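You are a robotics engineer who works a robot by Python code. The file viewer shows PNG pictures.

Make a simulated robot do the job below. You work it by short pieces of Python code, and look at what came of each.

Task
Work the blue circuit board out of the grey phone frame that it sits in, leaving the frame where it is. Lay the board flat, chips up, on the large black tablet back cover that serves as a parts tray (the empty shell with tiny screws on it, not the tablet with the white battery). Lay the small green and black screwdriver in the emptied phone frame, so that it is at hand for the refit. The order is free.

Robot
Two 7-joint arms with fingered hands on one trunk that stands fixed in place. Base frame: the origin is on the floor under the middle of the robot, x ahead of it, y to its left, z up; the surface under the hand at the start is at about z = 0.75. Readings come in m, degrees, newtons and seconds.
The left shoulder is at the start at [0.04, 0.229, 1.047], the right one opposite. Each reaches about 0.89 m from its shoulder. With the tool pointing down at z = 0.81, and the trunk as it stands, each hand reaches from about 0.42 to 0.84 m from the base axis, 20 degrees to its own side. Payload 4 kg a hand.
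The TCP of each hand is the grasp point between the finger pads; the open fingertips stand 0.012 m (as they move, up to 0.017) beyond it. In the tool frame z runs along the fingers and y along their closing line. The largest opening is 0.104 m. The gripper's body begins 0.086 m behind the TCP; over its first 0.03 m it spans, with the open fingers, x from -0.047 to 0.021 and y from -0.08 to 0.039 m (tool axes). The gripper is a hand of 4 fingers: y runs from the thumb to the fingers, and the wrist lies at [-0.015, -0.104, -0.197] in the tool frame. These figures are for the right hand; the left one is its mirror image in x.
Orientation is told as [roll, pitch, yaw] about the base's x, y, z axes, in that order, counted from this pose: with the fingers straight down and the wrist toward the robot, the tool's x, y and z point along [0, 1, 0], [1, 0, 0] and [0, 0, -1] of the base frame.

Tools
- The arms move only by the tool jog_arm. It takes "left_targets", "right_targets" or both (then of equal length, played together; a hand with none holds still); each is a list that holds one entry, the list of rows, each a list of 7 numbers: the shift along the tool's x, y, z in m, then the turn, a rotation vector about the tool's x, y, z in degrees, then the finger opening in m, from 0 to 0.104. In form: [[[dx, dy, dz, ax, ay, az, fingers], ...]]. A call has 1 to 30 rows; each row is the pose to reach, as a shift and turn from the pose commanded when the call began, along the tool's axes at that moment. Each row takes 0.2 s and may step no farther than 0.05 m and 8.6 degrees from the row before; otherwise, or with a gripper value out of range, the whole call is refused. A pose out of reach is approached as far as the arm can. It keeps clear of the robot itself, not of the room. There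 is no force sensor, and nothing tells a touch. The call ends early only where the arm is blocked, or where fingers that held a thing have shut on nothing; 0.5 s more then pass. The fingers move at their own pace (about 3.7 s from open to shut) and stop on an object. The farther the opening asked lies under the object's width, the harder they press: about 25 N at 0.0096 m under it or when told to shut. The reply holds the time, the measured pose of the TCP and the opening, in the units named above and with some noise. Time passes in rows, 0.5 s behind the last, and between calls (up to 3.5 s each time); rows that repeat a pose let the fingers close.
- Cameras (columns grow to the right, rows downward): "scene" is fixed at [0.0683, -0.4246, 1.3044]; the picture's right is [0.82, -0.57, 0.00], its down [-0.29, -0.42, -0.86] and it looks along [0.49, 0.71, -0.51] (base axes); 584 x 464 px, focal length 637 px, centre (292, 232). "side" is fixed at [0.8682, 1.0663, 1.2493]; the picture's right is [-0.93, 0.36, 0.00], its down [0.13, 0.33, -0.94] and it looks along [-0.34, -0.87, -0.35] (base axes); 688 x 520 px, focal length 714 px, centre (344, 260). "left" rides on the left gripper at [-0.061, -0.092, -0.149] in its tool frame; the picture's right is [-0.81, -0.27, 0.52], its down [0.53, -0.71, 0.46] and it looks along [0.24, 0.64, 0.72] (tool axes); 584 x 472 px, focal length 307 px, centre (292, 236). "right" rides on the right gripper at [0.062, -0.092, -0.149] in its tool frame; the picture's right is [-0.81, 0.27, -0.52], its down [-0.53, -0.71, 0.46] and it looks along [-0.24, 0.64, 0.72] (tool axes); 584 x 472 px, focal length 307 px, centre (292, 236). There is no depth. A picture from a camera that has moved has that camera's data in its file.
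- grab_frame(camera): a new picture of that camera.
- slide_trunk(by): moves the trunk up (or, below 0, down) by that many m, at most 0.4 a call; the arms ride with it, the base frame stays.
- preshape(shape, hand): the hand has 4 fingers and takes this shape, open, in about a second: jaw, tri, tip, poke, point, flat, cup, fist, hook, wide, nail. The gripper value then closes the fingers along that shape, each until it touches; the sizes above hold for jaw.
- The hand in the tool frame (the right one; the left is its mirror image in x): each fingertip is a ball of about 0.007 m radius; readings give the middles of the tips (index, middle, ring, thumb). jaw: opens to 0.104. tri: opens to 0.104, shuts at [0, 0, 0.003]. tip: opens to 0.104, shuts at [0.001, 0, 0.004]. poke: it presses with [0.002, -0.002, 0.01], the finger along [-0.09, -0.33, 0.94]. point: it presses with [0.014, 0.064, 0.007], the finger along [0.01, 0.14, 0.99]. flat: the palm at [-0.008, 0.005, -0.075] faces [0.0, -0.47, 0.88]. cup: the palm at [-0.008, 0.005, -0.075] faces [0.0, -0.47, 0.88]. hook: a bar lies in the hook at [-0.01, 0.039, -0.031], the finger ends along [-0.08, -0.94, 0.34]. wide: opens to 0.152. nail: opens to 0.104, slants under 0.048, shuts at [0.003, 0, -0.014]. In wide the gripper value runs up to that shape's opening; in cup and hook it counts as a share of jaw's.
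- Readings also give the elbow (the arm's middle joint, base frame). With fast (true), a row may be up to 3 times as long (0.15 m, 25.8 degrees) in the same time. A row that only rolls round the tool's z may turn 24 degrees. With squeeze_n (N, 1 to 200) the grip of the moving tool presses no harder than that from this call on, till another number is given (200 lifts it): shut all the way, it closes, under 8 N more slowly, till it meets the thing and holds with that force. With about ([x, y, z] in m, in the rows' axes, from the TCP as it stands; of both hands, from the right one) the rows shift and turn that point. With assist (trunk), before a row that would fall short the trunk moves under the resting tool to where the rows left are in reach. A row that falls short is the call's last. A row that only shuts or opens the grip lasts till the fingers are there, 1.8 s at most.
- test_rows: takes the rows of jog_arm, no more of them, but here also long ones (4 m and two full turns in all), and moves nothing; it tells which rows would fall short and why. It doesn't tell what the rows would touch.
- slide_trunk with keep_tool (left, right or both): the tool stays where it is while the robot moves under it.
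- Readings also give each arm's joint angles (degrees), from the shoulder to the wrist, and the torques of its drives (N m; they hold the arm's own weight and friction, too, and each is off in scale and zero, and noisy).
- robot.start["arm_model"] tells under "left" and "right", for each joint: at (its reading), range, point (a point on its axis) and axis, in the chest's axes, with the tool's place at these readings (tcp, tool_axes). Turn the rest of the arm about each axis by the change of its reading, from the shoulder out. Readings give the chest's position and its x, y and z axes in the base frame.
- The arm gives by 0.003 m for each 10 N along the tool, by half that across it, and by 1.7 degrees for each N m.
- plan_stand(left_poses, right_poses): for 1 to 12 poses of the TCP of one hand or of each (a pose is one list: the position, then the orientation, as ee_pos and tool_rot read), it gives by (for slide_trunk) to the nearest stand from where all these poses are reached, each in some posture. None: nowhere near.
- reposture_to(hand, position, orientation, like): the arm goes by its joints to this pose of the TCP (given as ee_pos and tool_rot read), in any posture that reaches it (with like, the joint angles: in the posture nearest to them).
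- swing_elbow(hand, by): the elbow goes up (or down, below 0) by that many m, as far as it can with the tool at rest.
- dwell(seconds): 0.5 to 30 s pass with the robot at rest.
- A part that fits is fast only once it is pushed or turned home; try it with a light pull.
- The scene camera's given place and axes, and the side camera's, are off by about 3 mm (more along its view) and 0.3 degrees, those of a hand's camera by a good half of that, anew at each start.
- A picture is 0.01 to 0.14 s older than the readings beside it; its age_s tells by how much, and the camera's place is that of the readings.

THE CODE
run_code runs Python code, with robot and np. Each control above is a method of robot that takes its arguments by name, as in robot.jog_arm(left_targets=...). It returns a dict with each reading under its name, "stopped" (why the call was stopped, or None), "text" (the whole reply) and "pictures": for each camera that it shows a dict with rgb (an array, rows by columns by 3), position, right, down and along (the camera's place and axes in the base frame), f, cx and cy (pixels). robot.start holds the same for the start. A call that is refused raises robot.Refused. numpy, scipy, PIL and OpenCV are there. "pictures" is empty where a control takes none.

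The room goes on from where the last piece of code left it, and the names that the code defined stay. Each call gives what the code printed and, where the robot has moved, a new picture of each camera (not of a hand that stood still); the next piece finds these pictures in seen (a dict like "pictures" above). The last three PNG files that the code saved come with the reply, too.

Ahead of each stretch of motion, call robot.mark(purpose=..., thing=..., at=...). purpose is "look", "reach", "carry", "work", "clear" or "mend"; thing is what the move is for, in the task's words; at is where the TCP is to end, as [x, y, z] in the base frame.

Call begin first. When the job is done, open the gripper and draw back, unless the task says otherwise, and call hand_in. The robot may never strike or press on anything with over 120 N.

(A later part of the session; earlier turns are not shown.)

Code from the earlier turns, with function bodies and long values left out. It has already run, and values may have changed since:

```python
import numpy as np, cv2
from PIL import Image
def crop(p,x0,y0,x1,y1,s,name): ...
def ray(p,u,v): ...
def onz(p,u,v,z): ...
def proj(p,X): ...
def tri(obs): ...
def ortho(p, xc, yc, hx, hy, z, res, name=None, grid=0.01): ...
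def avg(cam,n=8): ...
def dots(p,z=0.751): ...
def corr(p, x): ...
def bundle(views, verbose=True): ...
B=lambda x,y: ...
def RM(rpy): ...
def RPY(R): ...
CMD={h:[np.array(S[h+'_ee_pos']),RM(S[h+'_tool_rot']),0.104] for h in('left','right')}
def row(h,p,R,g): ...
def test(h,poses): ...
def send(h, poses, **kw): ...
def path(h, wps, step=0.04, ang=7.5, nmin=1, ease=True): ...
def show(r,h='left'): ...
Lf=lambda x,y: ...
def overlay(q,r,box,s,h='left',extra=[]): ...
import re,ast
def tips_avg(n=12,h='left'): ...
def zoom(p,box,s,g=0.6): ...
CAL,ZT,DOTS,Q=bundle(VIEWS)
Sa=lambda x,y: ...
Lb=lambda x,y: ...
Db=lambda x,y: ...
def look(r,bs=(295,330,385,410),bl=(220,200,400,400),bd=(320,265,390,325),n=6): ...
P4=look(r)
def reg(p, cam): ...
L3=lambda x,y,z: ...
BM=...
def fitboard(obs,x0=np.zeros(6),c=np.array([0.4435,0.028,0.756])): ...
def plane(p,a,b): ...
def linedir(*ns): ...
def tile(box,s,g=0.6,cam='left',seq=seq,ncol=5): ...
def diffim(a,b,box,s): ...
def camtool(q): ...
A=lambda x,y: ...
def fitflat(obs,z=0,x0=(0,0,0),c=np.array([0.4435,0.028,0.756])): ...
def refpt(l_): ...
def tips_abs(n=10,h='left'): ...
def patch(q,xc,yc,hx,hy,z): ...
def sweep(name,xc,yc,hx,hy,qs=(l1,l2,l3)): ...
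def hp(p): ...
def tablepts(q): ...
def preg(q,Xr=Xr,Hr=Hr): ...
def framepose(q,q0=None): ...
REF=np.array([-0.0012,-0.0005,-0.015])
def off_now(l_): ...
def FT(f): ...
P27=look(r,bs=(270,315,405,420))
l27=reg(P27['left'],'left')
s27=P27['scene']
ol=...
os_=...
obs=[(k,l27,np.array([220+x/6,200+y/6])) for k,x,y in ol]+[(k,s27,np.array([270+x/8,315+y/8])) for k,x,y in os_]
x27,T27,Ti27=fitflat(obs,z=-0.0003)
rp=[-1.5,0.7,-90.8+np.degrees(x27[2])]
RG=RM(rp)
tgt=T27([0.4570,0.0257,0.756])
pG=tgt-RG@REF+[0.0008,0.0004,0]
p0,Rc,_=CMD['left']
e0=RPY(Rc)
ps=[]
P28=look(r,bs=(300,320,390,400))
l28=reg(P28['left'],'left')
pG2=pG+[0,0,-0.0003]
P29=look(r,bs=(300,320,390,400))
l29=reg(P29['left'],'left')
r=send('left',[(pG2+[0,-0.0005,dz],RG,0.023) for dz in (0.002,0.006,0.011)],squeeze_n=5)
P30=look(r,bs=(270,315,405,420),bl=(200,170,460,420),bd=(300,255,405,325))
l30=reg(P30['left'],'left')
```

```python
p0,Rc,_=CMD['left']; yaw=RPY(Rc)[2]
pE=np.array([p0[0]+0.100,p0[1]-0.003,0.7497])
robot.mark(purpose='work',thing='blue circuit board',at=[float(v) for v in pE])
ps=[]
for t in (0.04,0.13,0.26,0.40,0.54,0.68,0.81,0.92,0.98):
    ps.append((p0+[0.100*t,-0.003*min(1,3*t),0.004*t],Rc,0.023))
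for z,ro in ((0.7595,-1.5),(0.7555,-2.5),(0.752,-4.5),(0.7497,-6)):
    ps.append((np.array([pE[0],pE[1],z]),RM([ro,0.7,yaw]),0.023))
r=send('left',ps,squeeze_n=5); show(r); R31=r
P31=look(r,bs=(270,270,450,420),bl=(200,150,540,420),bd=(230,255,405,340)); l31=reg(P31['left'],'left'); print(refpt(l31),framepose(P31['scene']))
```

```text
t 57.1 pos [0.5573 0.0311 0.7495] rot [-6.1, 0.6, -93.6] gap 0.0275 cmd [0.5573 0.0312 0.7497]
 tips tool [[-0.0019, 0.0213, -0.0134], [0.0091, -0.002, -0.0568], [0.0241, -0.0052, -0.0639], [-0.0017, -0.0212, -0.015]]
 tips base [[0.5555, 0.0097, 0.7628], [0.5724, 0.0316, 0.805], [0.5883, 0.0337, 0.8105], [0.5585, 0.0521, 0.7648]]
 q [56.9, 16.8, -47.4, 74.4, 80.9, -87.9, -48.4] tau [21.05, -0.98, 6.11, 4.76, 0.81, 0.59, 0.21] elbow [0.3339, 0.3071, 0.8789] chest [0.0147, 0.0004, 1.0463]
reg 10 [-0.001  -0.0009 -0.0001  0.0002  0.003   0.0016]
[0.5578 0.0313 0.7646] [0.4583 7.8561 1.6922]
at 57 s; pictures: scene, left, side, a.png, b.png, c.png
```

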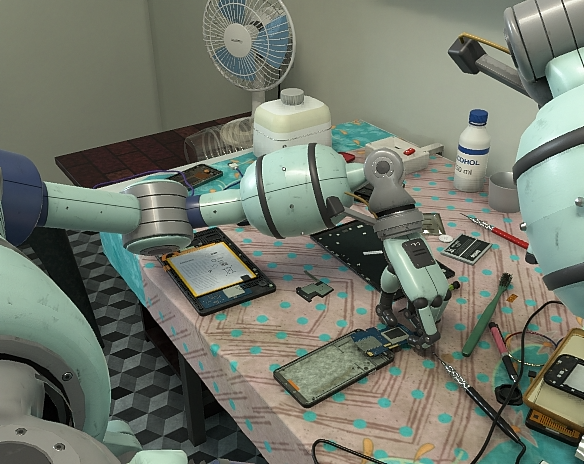

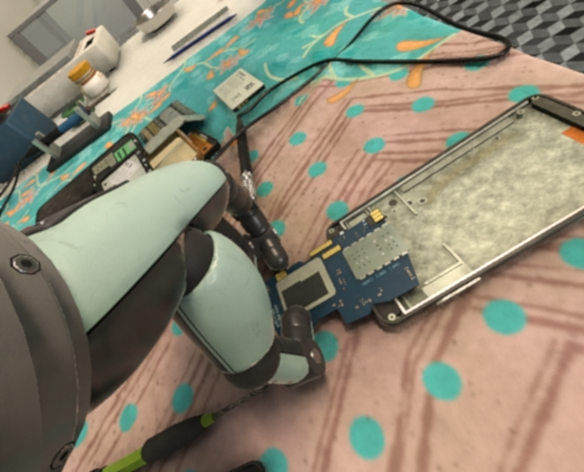

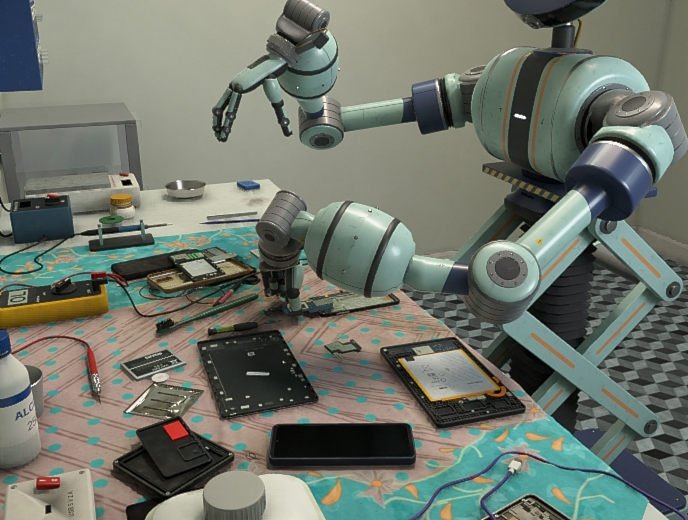

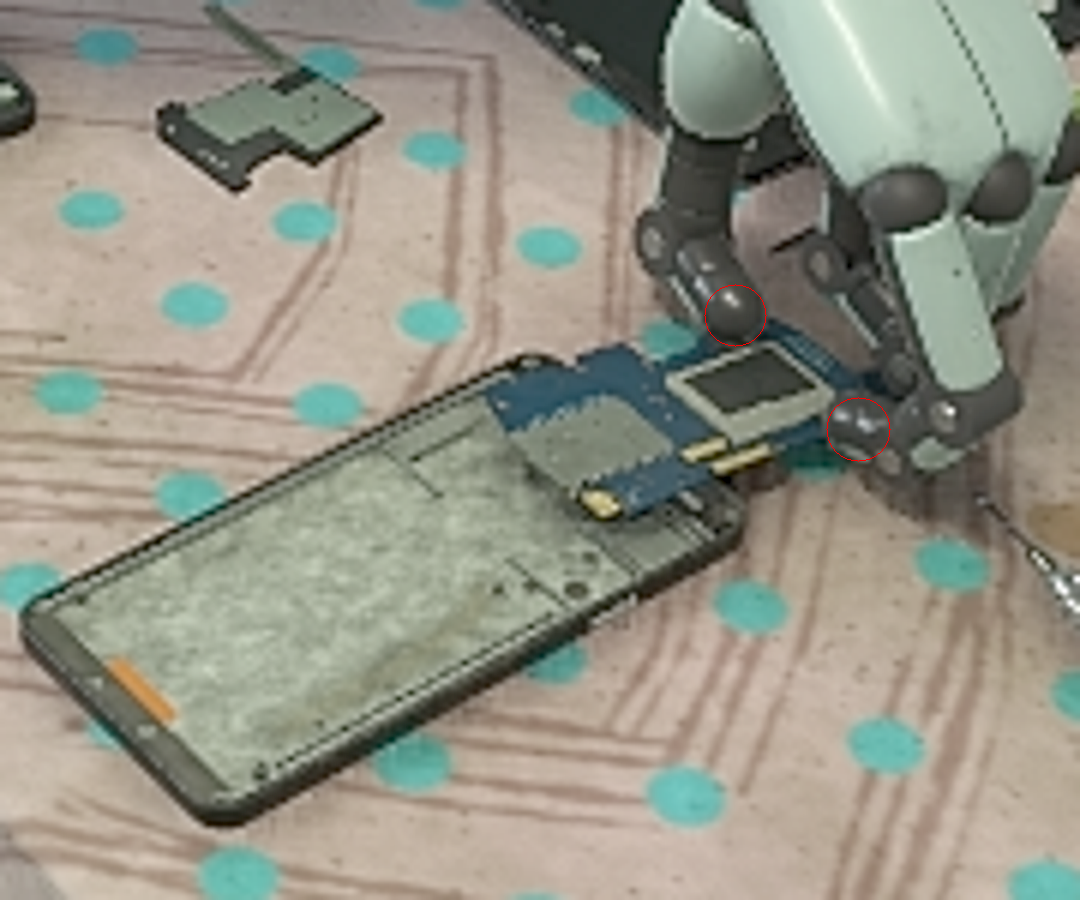

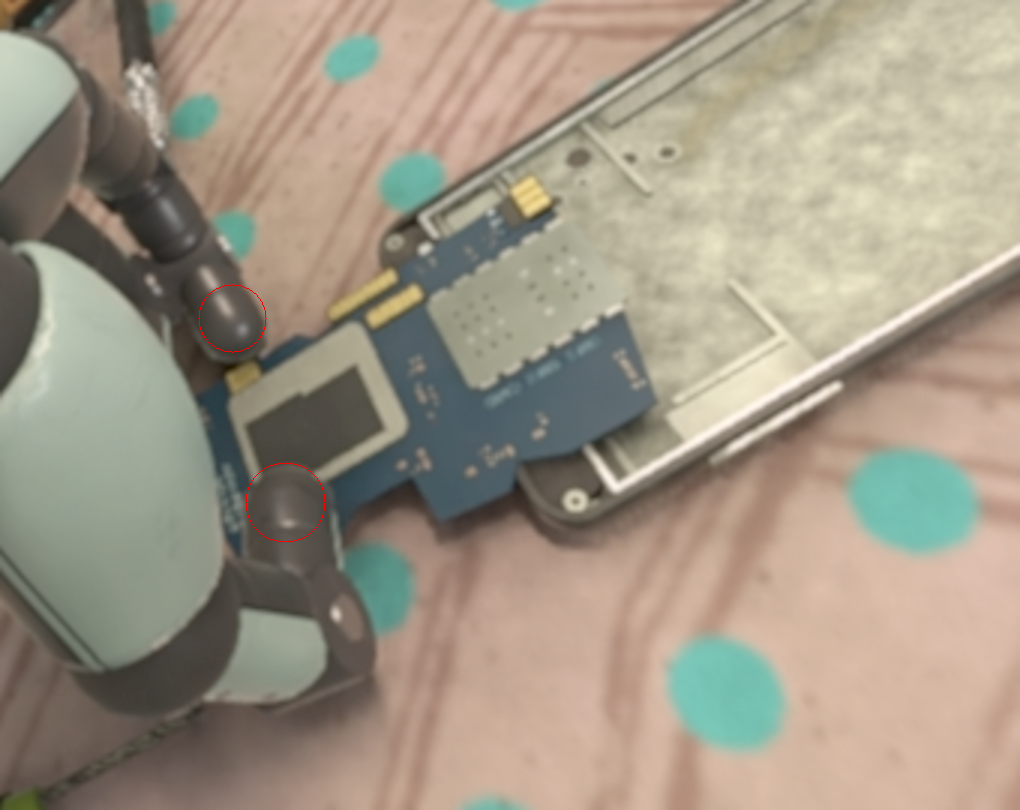

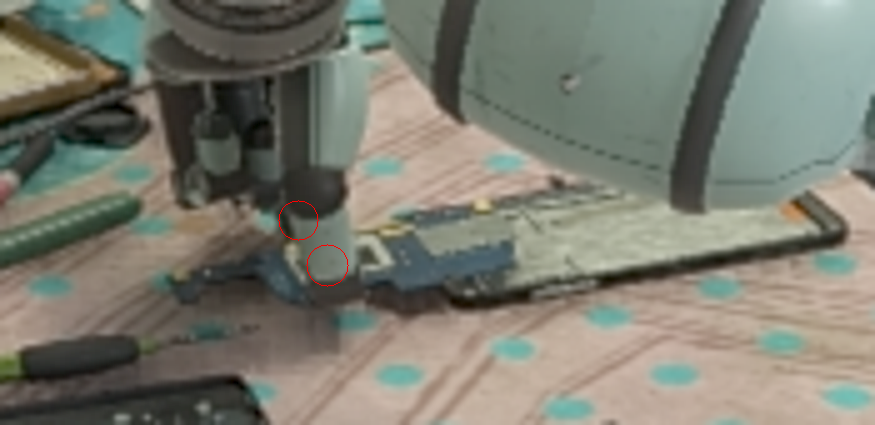

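```python
print(CMD['left'][0],RPY(CMD['left'][1]),CMD['left'][2])
print(BM)
from PIL import Image
for c,n in [('scene','a'),('left','b'),('side','c')]:
    pp=avg(c,4)
    Image.fromarray(np.clip(pp['rgb'],0,255).astype(np.uint8)).resize((pp['rgb'].shape[1]*2,pp['rgb'].shape[0]*2),Image.LANCZOS).save(n+'.png')
```

```text
[0.5573 0.0312 0.7497] [ -6.       0.7    -93.4473] 0.023
{'notch corner': array([0.4353, 0.0564, 0.756 ]), 'near corner': array([0.3968, 0.0571, 0.756 ]), 'chip c': array([0.4375, 0.0231, 0.758 ]), 'chip c1': array([0.4377, 0.0378, 0.758 ]), 'gold near': array([0.3943, 0.0119, 0.7583]), 'gold long': array([0.431 , 0.0102, 0.758 ]), 'gold short': array([0.4261, 0.0165, 0.758 ]), 'kink': array([0.4194, 0.0541, 0.756 ]), 'sim c': array([0.4204, 0.0185, 0.7577]), 'sim near L': array([0.3909, 0.0394, 0.7575]), 'sim near R': array([0.3915, 0.0192, 0.7575]), 'sim far L': array([0.4207, 0.0397, 0.7575]), 'h1': array([0.4028, 0.0247, 0.7575]), 'h2': array([0.4027, 0.0341, 0.7575]), 'h3': array([0.3948, 0.0282, 0.7575]), 'gold far': array([0.5003, 0.0143, 0.758 ]), 'gold mid': array([0.4597, 0.0121, 0.758 ])}
at 57 s; pictures: a.png, b.png, c.png
```

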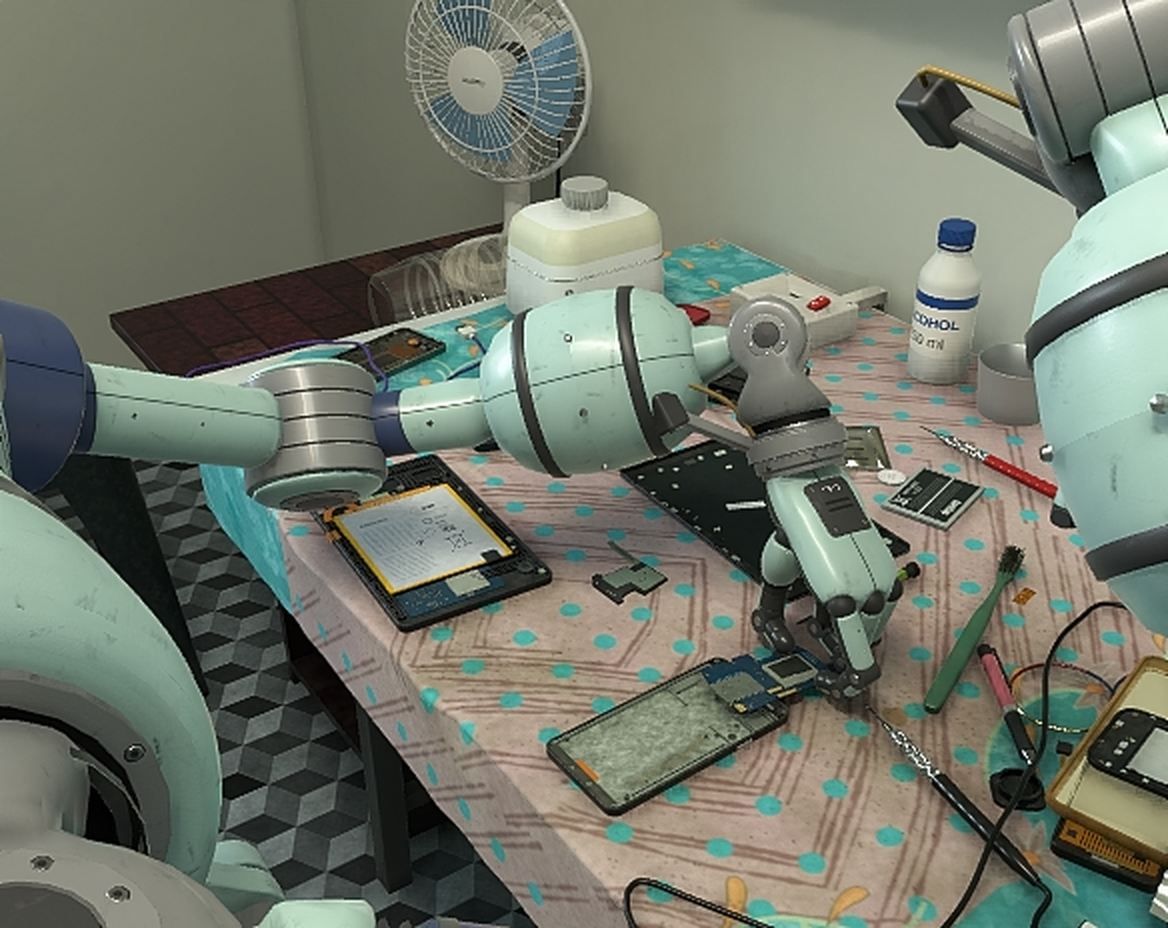

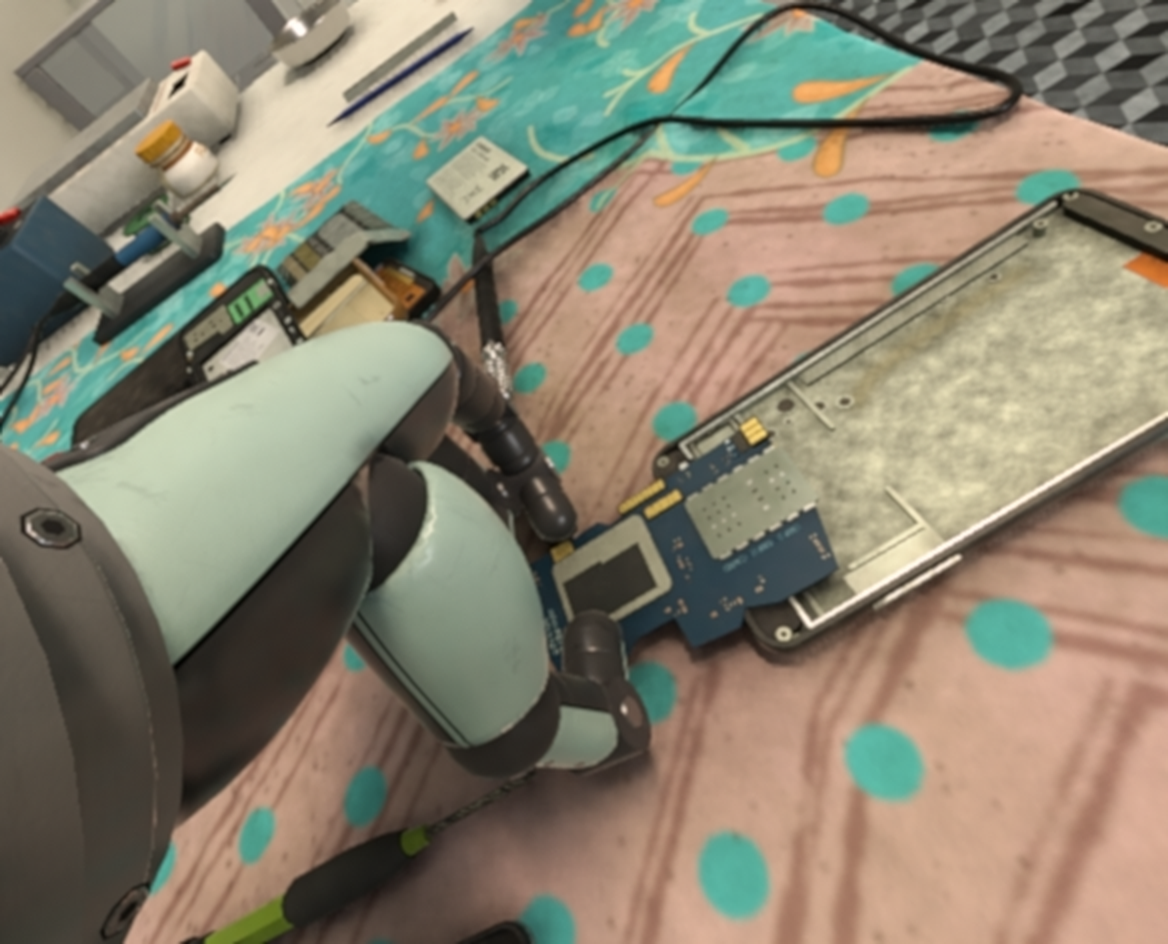

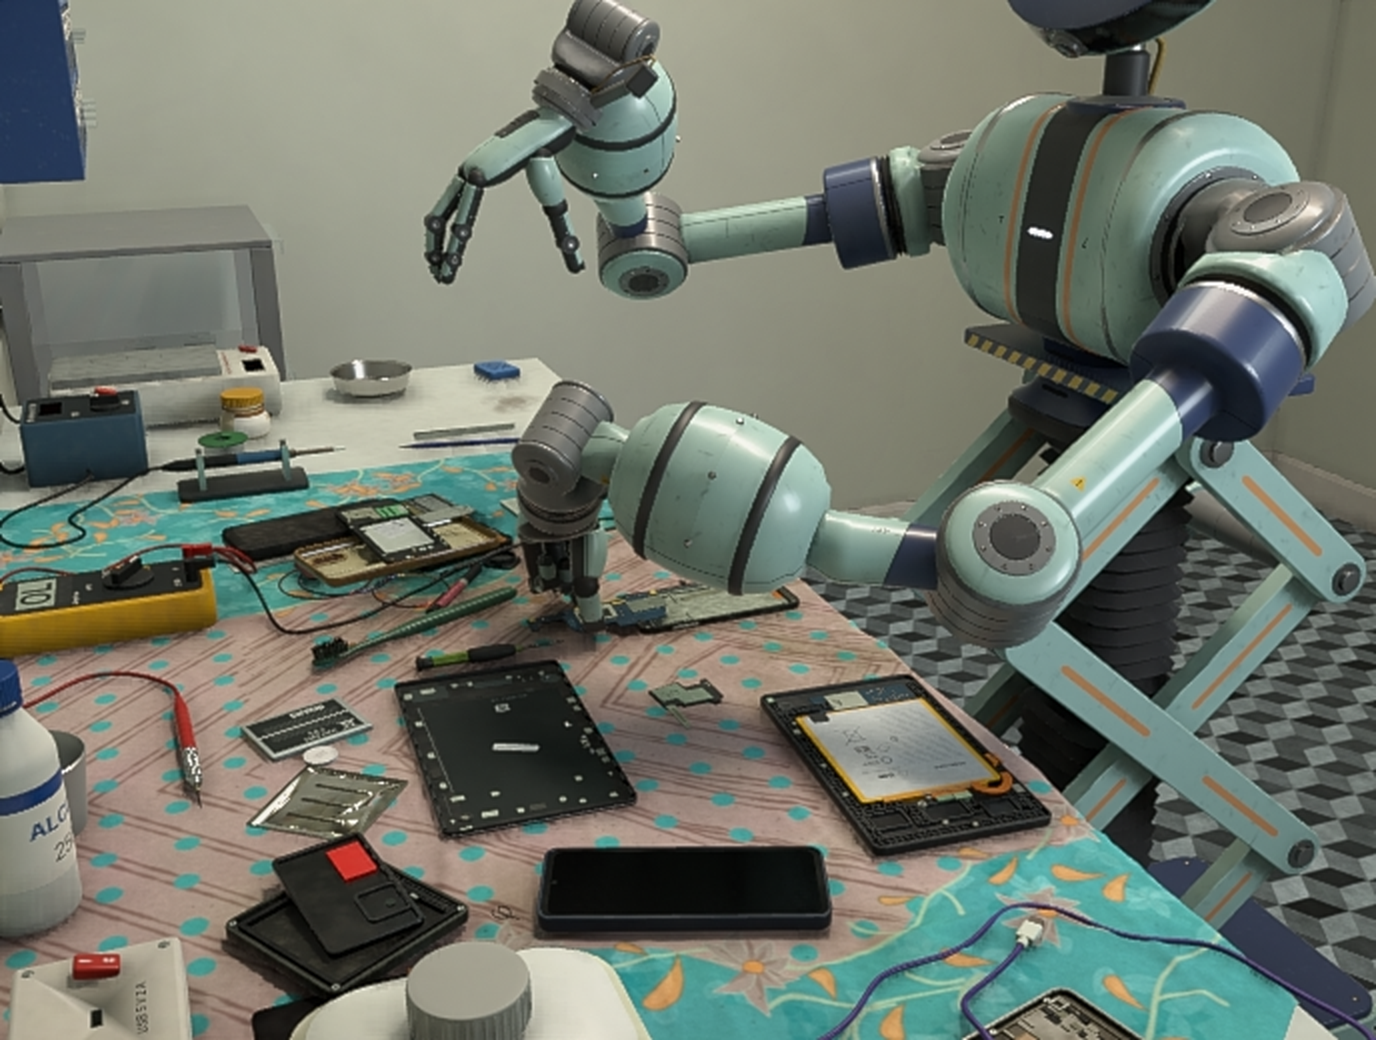

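```python
robot.mark(purpose='reach',thing='blue circuit board',at=[0.544,0.035,0.763])
p_,R_,g_=CMD['left']
ps=[(p_.copy(),R_,0.034),(p_+[0,0,0.004],R_,0.035)]
sv=CMD['left']; CMD['left']=[ps[-1][0],R_,0.035]
ps+=path('left',[([0.555,0.032,0.765],[-5,0.5,-93.3],0.038),([0.545,0.035,0.788],[0,0,-93],0.045)],step=0.015)
CMD['left']=sv
r=send('left',ps)
r=robot.preshape(shape='tri',hand='left'); CMD['left'][2]=0.104
show(r)
P32=look(r,bs=(330,290,450,380),bl=(200,160,460,400),bd=(250,280,360,335))
for gp in [0.104,0.07,0.05,0.04,0.035,0.02,0.012,0.0]:
    t_=robot.test_rows(left_targets=[[[0,0,0,0,0,0,gp]]])
    T_=np.array(ast.literal_eval(re.search(r'\(base frame\): (\[\[.*\]\])',t_['text']).group(1)))
    print(gp,np.round((T_-CMD['left'][0])@CMD['left'][1],4).tolist())
```

```text
t 60.1 pos [0.5442 0.0354 0.788 ] rot [-0.1, 0.1, -92.9] gap 0.0929 cmd [0.545 0.035 0.788]
 tips tool [[-0.0079, 0.0555, 0.0035], [0.0089, 0.0554, 0.004], [0.025, -0.0066, -0.0552], [-0.001, -0.0568, 0.0025]]
 tips base [[0.5335, -0.0196, 0.7844], [0.5503, -0.0204, 0.7839], [0.5696, 0.0406, 0.8432], [0.5461, 0.0922, 0.7856]]
 q [56.3, 20.7, -45.7, 86.6, 79.3, -87.3, -42.9] tau [20.15, 0.07, 6.85, 3.6, 0.86, 0.67, 0.15] elbow [0.3244, 0.3275, 0.8821] chest [0.0146, 0.0004, 1.0463]
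0.104 [[-0.009, 0.0575, 0.003], [0.009, 0.0576, 0.004], [0.0247, -0.0073, -0.056], [-0.0001, -0.0601, 0.002]]
0.07 [[-0.009, 0.0575, 0.003], [0.009, 0.0576, 0.004], [0.0247, -0.0073, -0.056], [-0.0001, -0.0601, 0.002]]
0.05 [[-0.009, 0.0575, 0.003], [0.009, 0.0576, 0.004], [0.0247, -0.0073, -0.056], [-0.0001, -0.0601, 0.002]]
0.04 [[-0.009, 0.0575, 0.003], [0.009, 0.0576, 0.004], [0.0247, -0.0073, -0.056], [-0.0001, -0.0601, 0.002]]
0.035 [[-0.009, 0.0575, 0.003], [0.009, 0.0576, 0.004], [0.0247, -0.0073, -0.056], [-0.0001, -0.0601, 0.002]]
0.02 [[-0.009, 0.0575, 0.003], [0.009, 0.0576, 0.004], [0.0247, -0.0073, -0.056], [-0.0001, -0.0601, 0.002]]
0.012 [[-0.009, 0.0575, 0.003], [0.009, 0.0576, 0.004], [0.0247, -0.0073, -0.056], [-0.0001, -0.0601, 0.002]]
0.0 [[-0.009, 0.0575, 0.003], [0.009, 0.0576, 0.004], [0.0247, -0.0073, -0.056], [-0.0001, -0.0601, 0.002]]
at 60 s; pictures: scene, left, side, a.png, b.png, c.png
```

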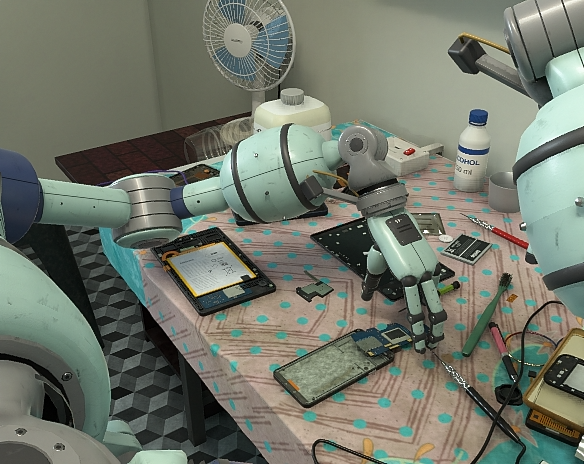

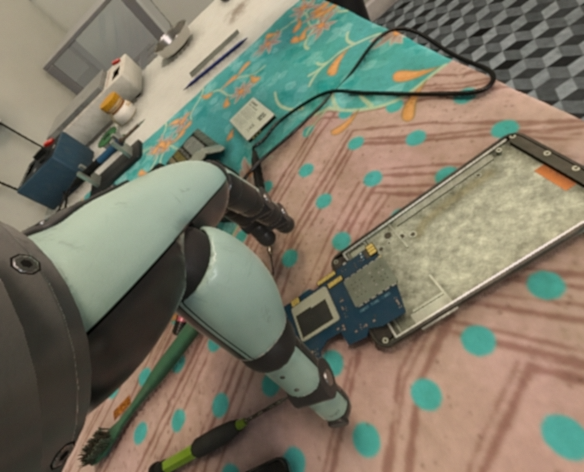

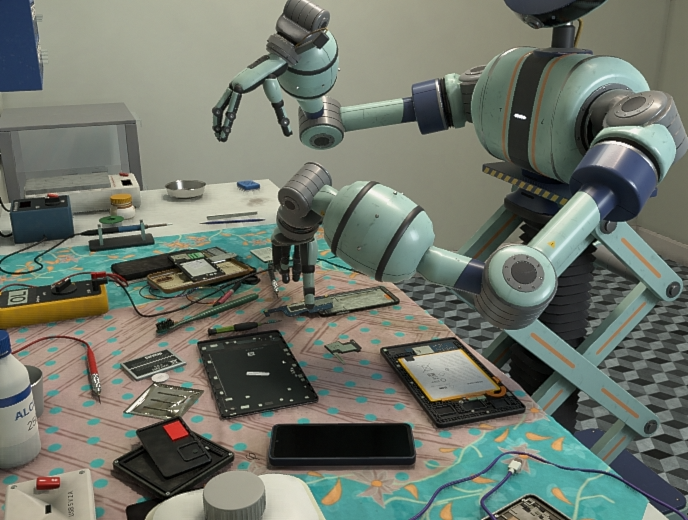

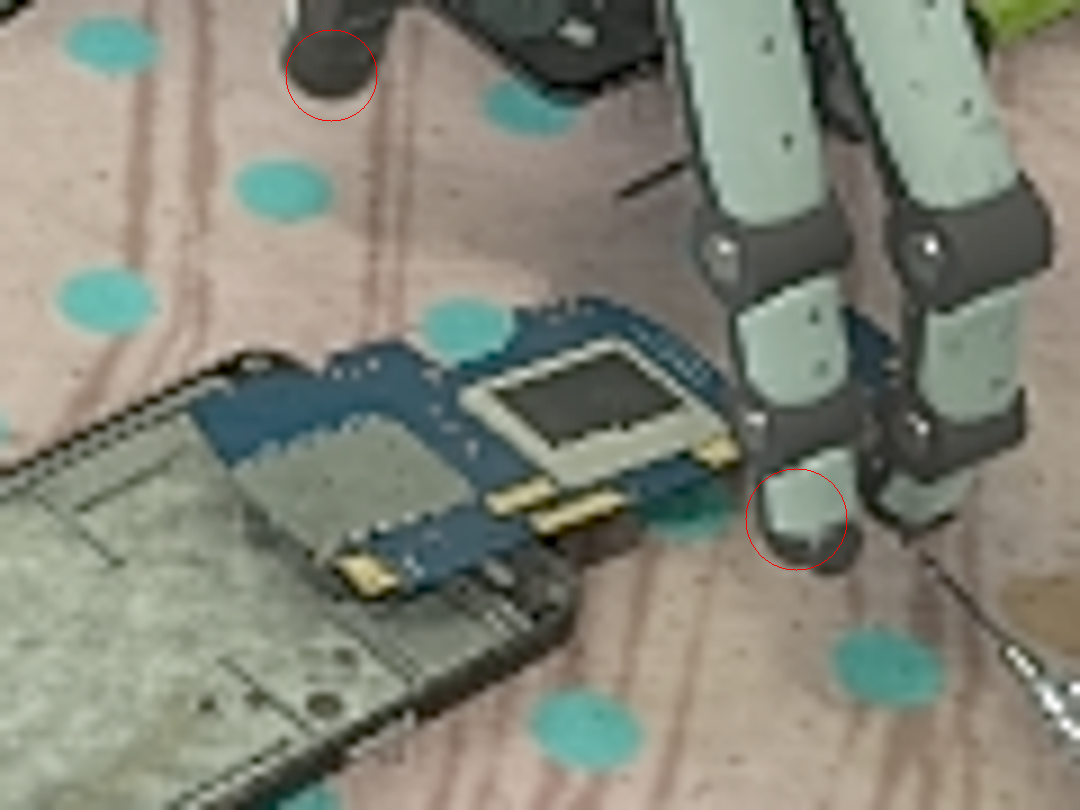

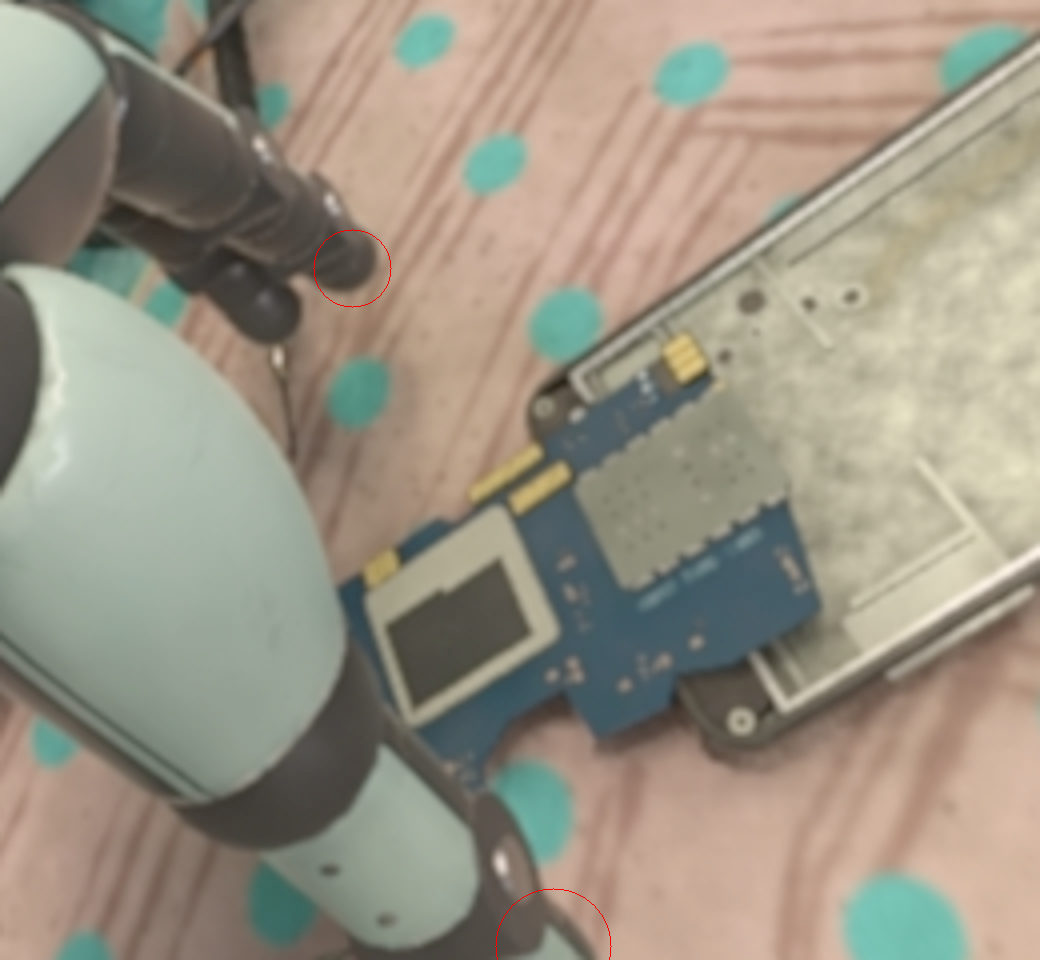

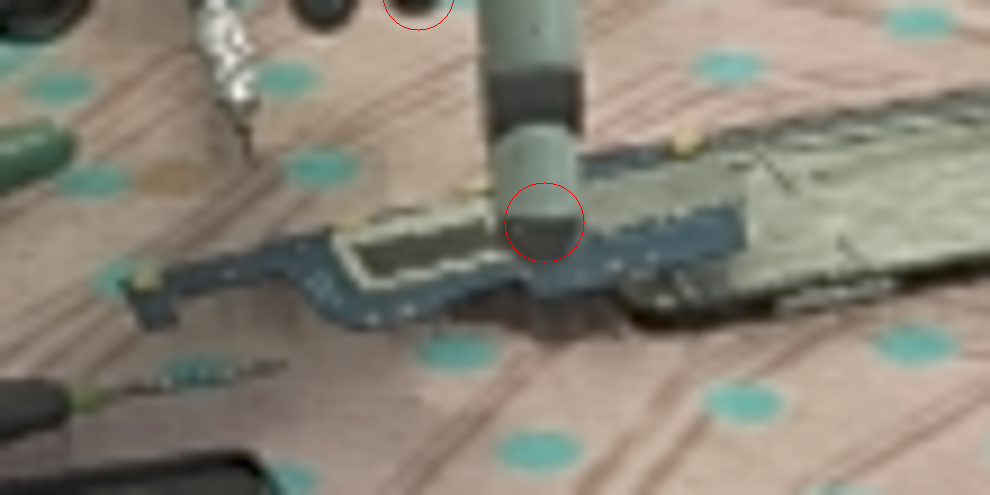

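```python
l32=reg(P32['left'],'left'); s32=P32['scene']; d32=P32['side']
print(off_now(l32))
Lc=lambda u,v:np.array([200+u/4,160+v/4]); Sc=lambda u,v:np.array([330+u/9,290+v/9]); Dc=lambda u,v:np.array([250+u/9,280+v/9])
obs=[('gold near',l32,Lc(685,358)),('gold long',l32,Lc(505,474)),('gold short',l32,Lc(540,488)),('gold mid',l32,Lc(381,568)),('chip c',l32,Lc(500,559)),('chip c1',l32,Lc(531,630)),('notch corner',l32,Lc(598,742)),('near corner',l32,Lc(820,608)),
('gold near',s32,Sc(368,573)),('gold long',s32,Sc(577,510)),('gold short',s32,Sc(521,497)),('gold mid',s32,Sc(716,451)),('chip c',s32,Sc(556,448)),('chip c1',s32,Sc(495,397)),('notch corner',s32,Sc(397,341)),('near corner',s32,Sc(190,408)),
('gold near',d32,Dc(685,142)),('gold far',d32,Dc(145,277))]
xb,Tb,Tbi=fitboard(obs,np.array([0.1,0.007,0,0,0.08,-0.04]))
for nm,q in [('notch',(0.444,0.0474,0.756)),('R435',(0.435,0.0085,0.756)),('R453',(0.453,0.0085,0.756)),('COM',(0.437,0.029,0.756)),('far',(0.505,0.02,0.756)),('near',(0.391,0.02,0.756))]: print(nm,Tb(q))
print(framepose(s32))
ortho(l32,0.545,0.035,0.045,0.045,0.758,0.0001,'a.png')
ortho(s32,0.545,0.035,0.045,0.045,0.758,0.0001,'b.png')
print(tips_abs(6))
```

```text
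reg 12 [ 0.0003 -0.0002 -0.     -0.0004  0.001  -0.0002]
[ 0.0001  0.0008 -0.0005]
shift [0.1002 0.0073 0.001 ] rot [ 0.7418  6.081  -2.261 ] rms 0.3678157004247641
notch [0.545  0.0547 0.7572]
R435 [0.5345 0.0162 0.7577]
R453 [0.5524 0.0155 0.7558]
COM [0.5373 0.0366 0.7577]
far [0.6045 0.0249 0.7504]
near [0.4913 0.0294 0.7625]
[0.516  7.8764 1.7069]
[[ 0.5327 -0.0222  0.7847]
 [ 0.5506 -0.0232  0.7837]
 [ 0.57    0.0409  0.8438]
 [ 0.5477  0.0951  0.7858]]
at 60 s; pictures: scene, side, a.png, b.png
```

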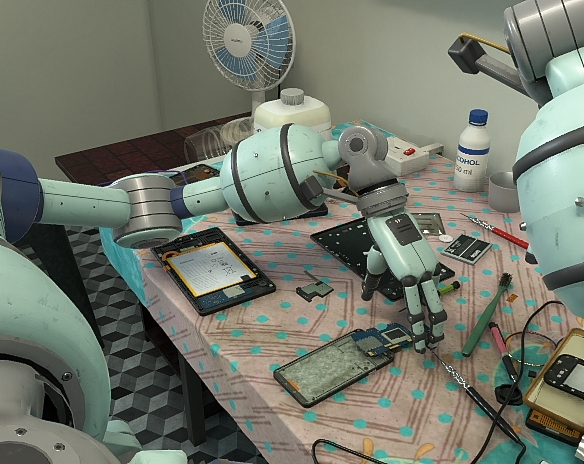

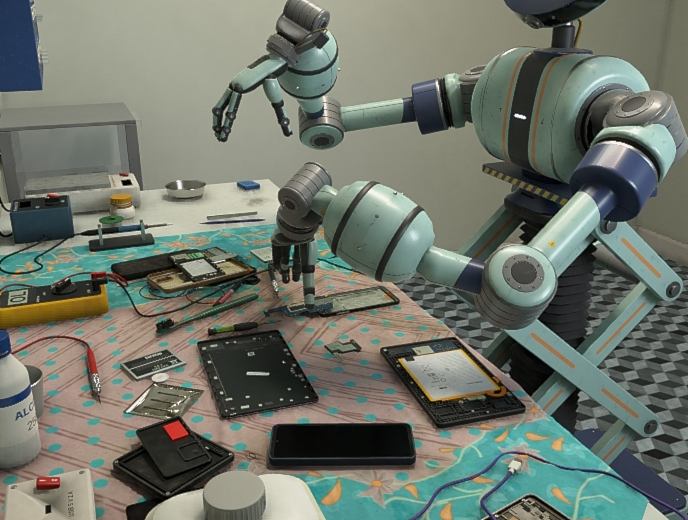

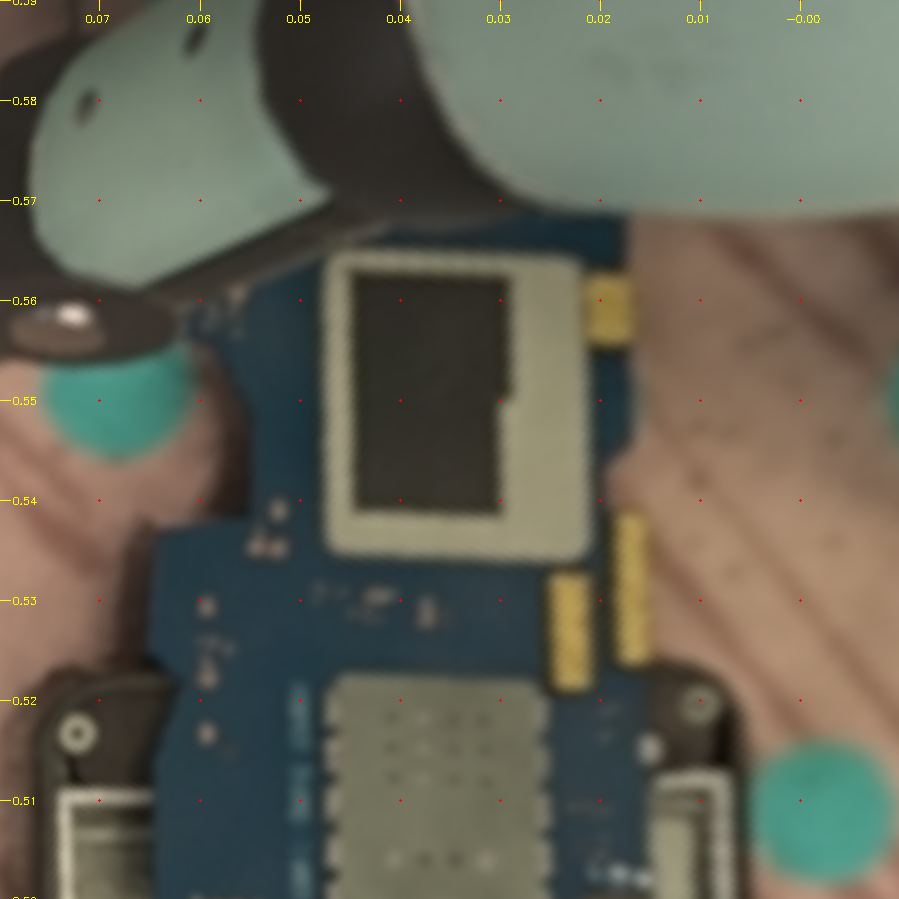

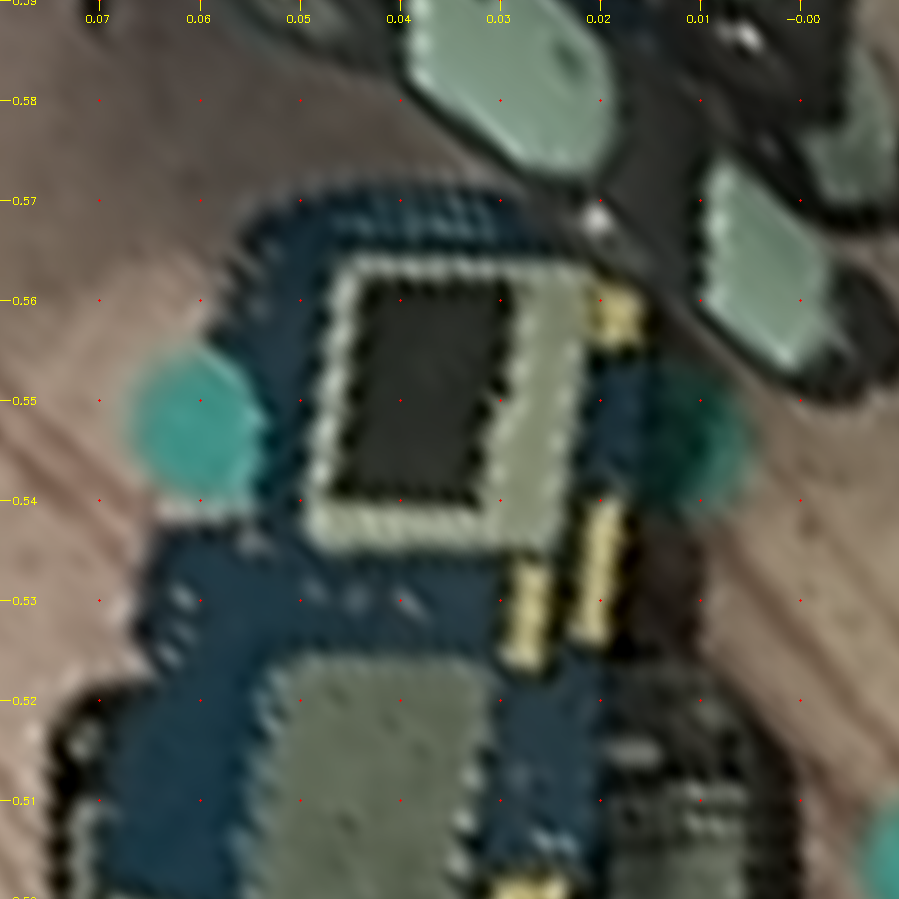

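```python
print(ZT)
robot.mark(purpose='reach',thing='blue circuit board',at=[0.5452,0.0358,0.761])
ps=path('left',[([0.5452,0.0358,0.7660],[-1.2,0,-92.5],0.051)],step=0.003)
ps=[(p_,R_,0.051) for p_,R_,g_ in ps]
r=send('left',ps,squeeze_n=20)
show(r)
P33=look(r,bs=(350,290,450,370),bl=(200,200,420,420),bd=(260,275,350,335))
l33=reg(P33['left'],'left'); print(off_now(l33)); T33=tips_abs(6); print(T33)
```

```text
0.7501806666187198
t 62.5 pos [0.5455 0.0366 0.766 ] rot [-1.2, 0.2, -92.7] gap 0.0505 cmd [0.5452 0.0358 0.766 ]
 tips tool [[-0.0093, 0.0331, 0.0041], [0.0089, 0.0316, 0.0043], [0.0252, -0.0073, -0.0544], [-0.0002, -0.0331, 0.0032]]
 tips base [[0.5346, 0.004, 0.762], [0.5528, 0.0046, 0.7614], [0.5721, 0.0425, 0.8199], [0.5468, 0.0697, 0.7629]]
 q [54.7, 20.5, -46.2, 84.6, 78.9, -86.2, -44.6] tau [20.23, -0.18, 7.1, 3.42, 0.84, 0.6, 0.2] elbow [0.3212, 0.328, 0.8715] chest [0.0147, 0.0004, 1.0463]
reg 11 [ 0.     -0.0001  0.0005 -0.0009  0.0021  0.0015]
[-0.0003 -0.0002  0.    ]
[[0.5343 0.0034 0.762 ]
 [0.5523 0.0036 0.7615]
 [0.5711 0.0419 0.8202]
 [0.546  0.0689 0.7628]]
at 62 s; pictures: scene, left, side, a.png, b.png, c.png
```

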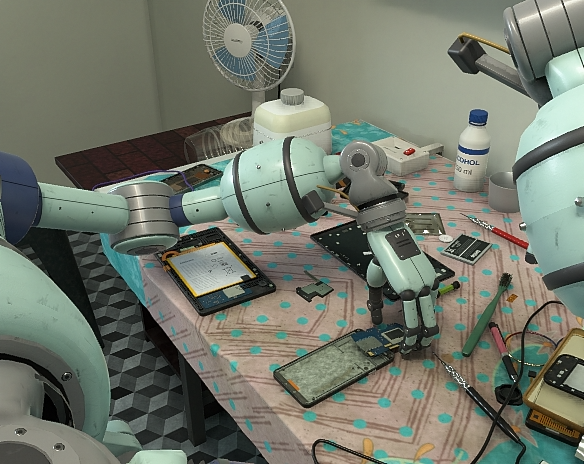

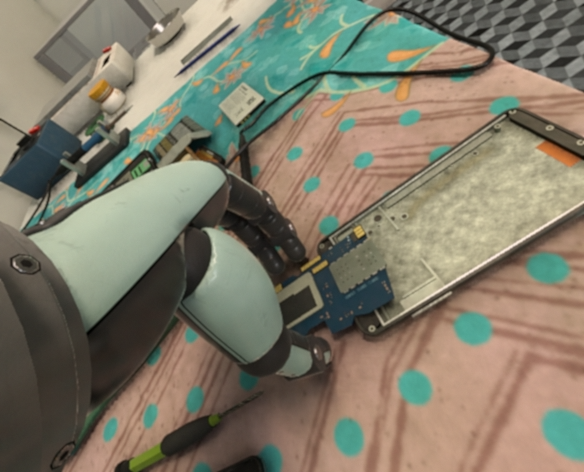

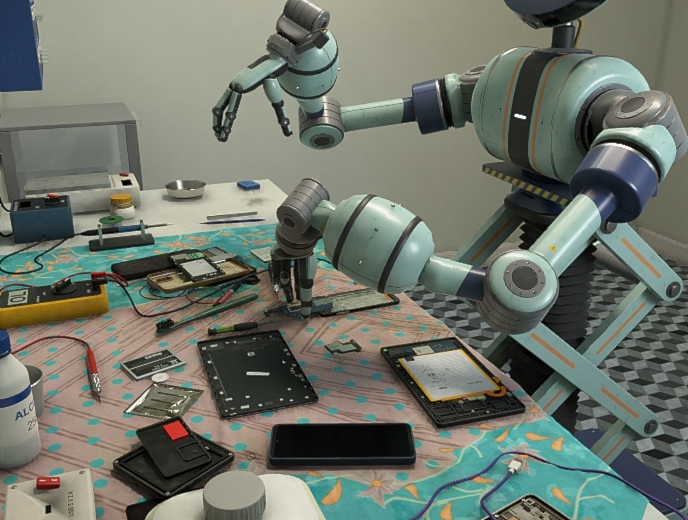

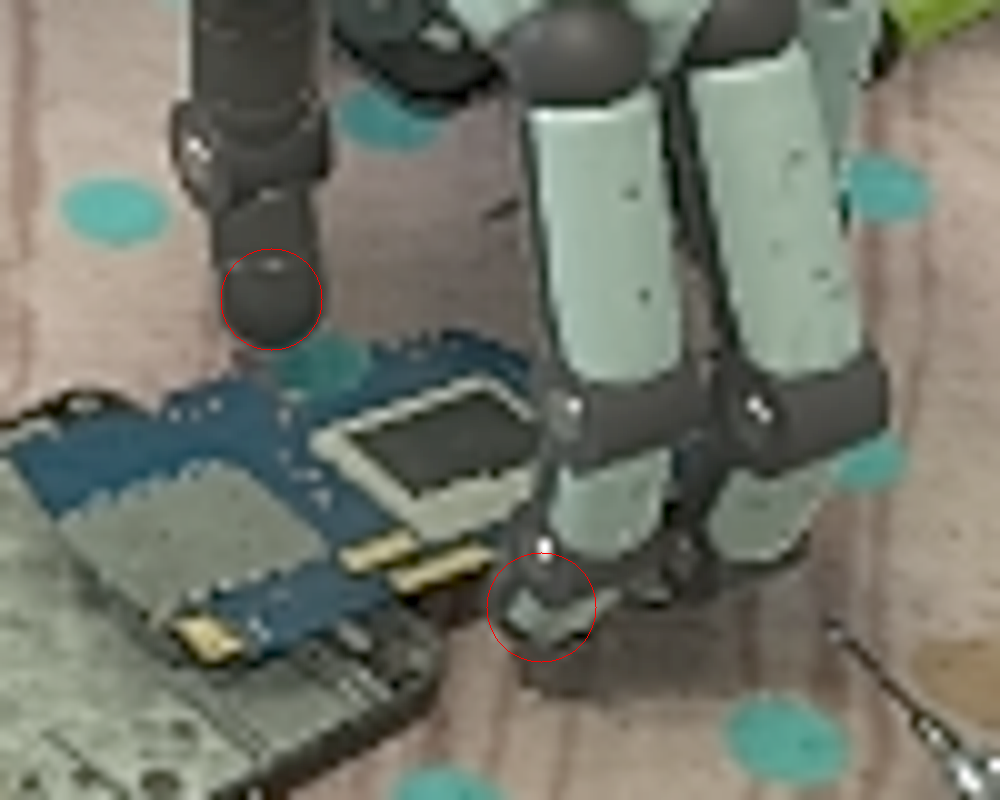

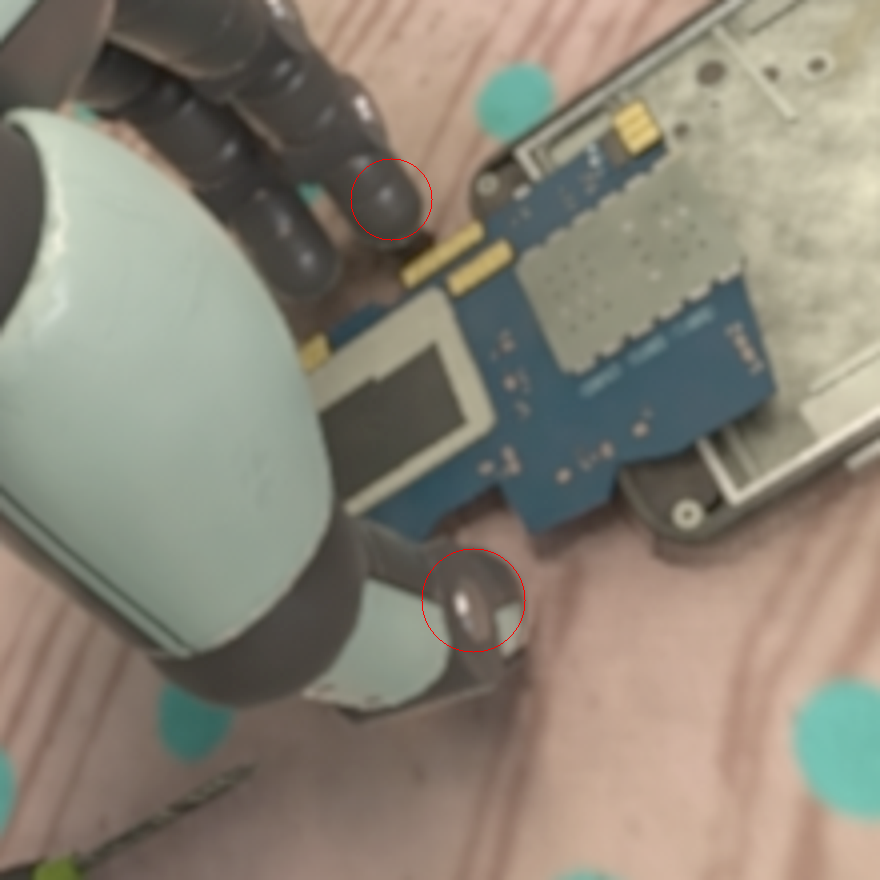

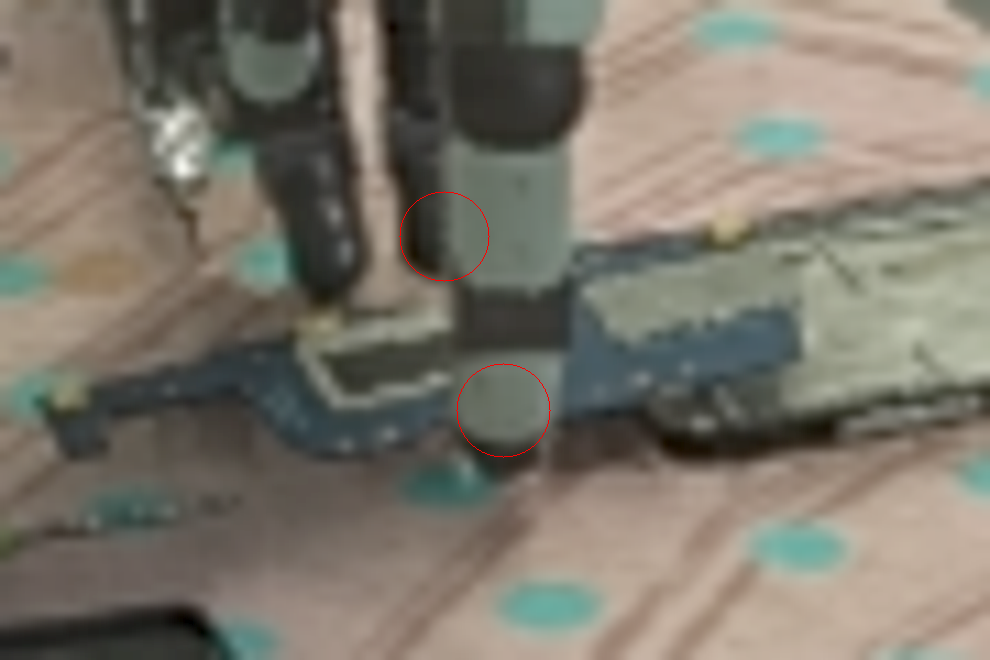

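```python
ps=path('left',[([0.5456,0.0358,0.7612],[-2.0,0,-92.5],0.047)],step=0.002)
ps=[(p_,R_,0.047) for p_,R_,g_ in ps]
r=send('left',ps)
show(r)
P34=look(r,bs=(350,290,450,370),bl=(200,200,420,420),bd=(260,275,350,335))
l34=reg(P34['left'],'left'); print(off_now(l34)); T34=tips_abs(6); print(T34)
```

```text
t 63.3 pos [0.5463 0.0345 0.7615] rot [-2.1, 0.0, -92.2] gap 0.0471 cmd [0.5456 0.0358 0.7612]
 tips tool [[-0.0092, 0.0297, 0.0044], [0.0087, 0.0312, 0.0031], [0.0252, -0.0073, -0.0544], [-0.0006, -0.0317, 0.0028]]
 tips base [[0.5358, 0.0052, 0.7574], [0.5537, 0.003, 0.7581], [0.5737, 0.0408, 0.8149], [0.5468, 0.0662, 0.7587]]
 q [54.5, 20.2, -46.3, 83.8, 79.0, -86.0, -44.5] tau [19.82, 0.3, 5.62, 3.37, 0.61, 0.31, 0.18] elbow [0.323, 0.3245, 0.8709] chest [0.0144, 0.0004, 1.0463]
reg 11 [ 0.0001  0.0014  0.0005 -0.0011  0.002   0.0019]
[ 0.      0.0008 -0.0009]
[[0.535  0.0064 0.7573]
 [0.5528 0.0046 0.7566]
 [0.5722 0.0418 0.815 ]
 [0.5463 0.0669 0.758 ]]
at 63 s; pictures: scene, left, side, a.png, b.png, c.png
```

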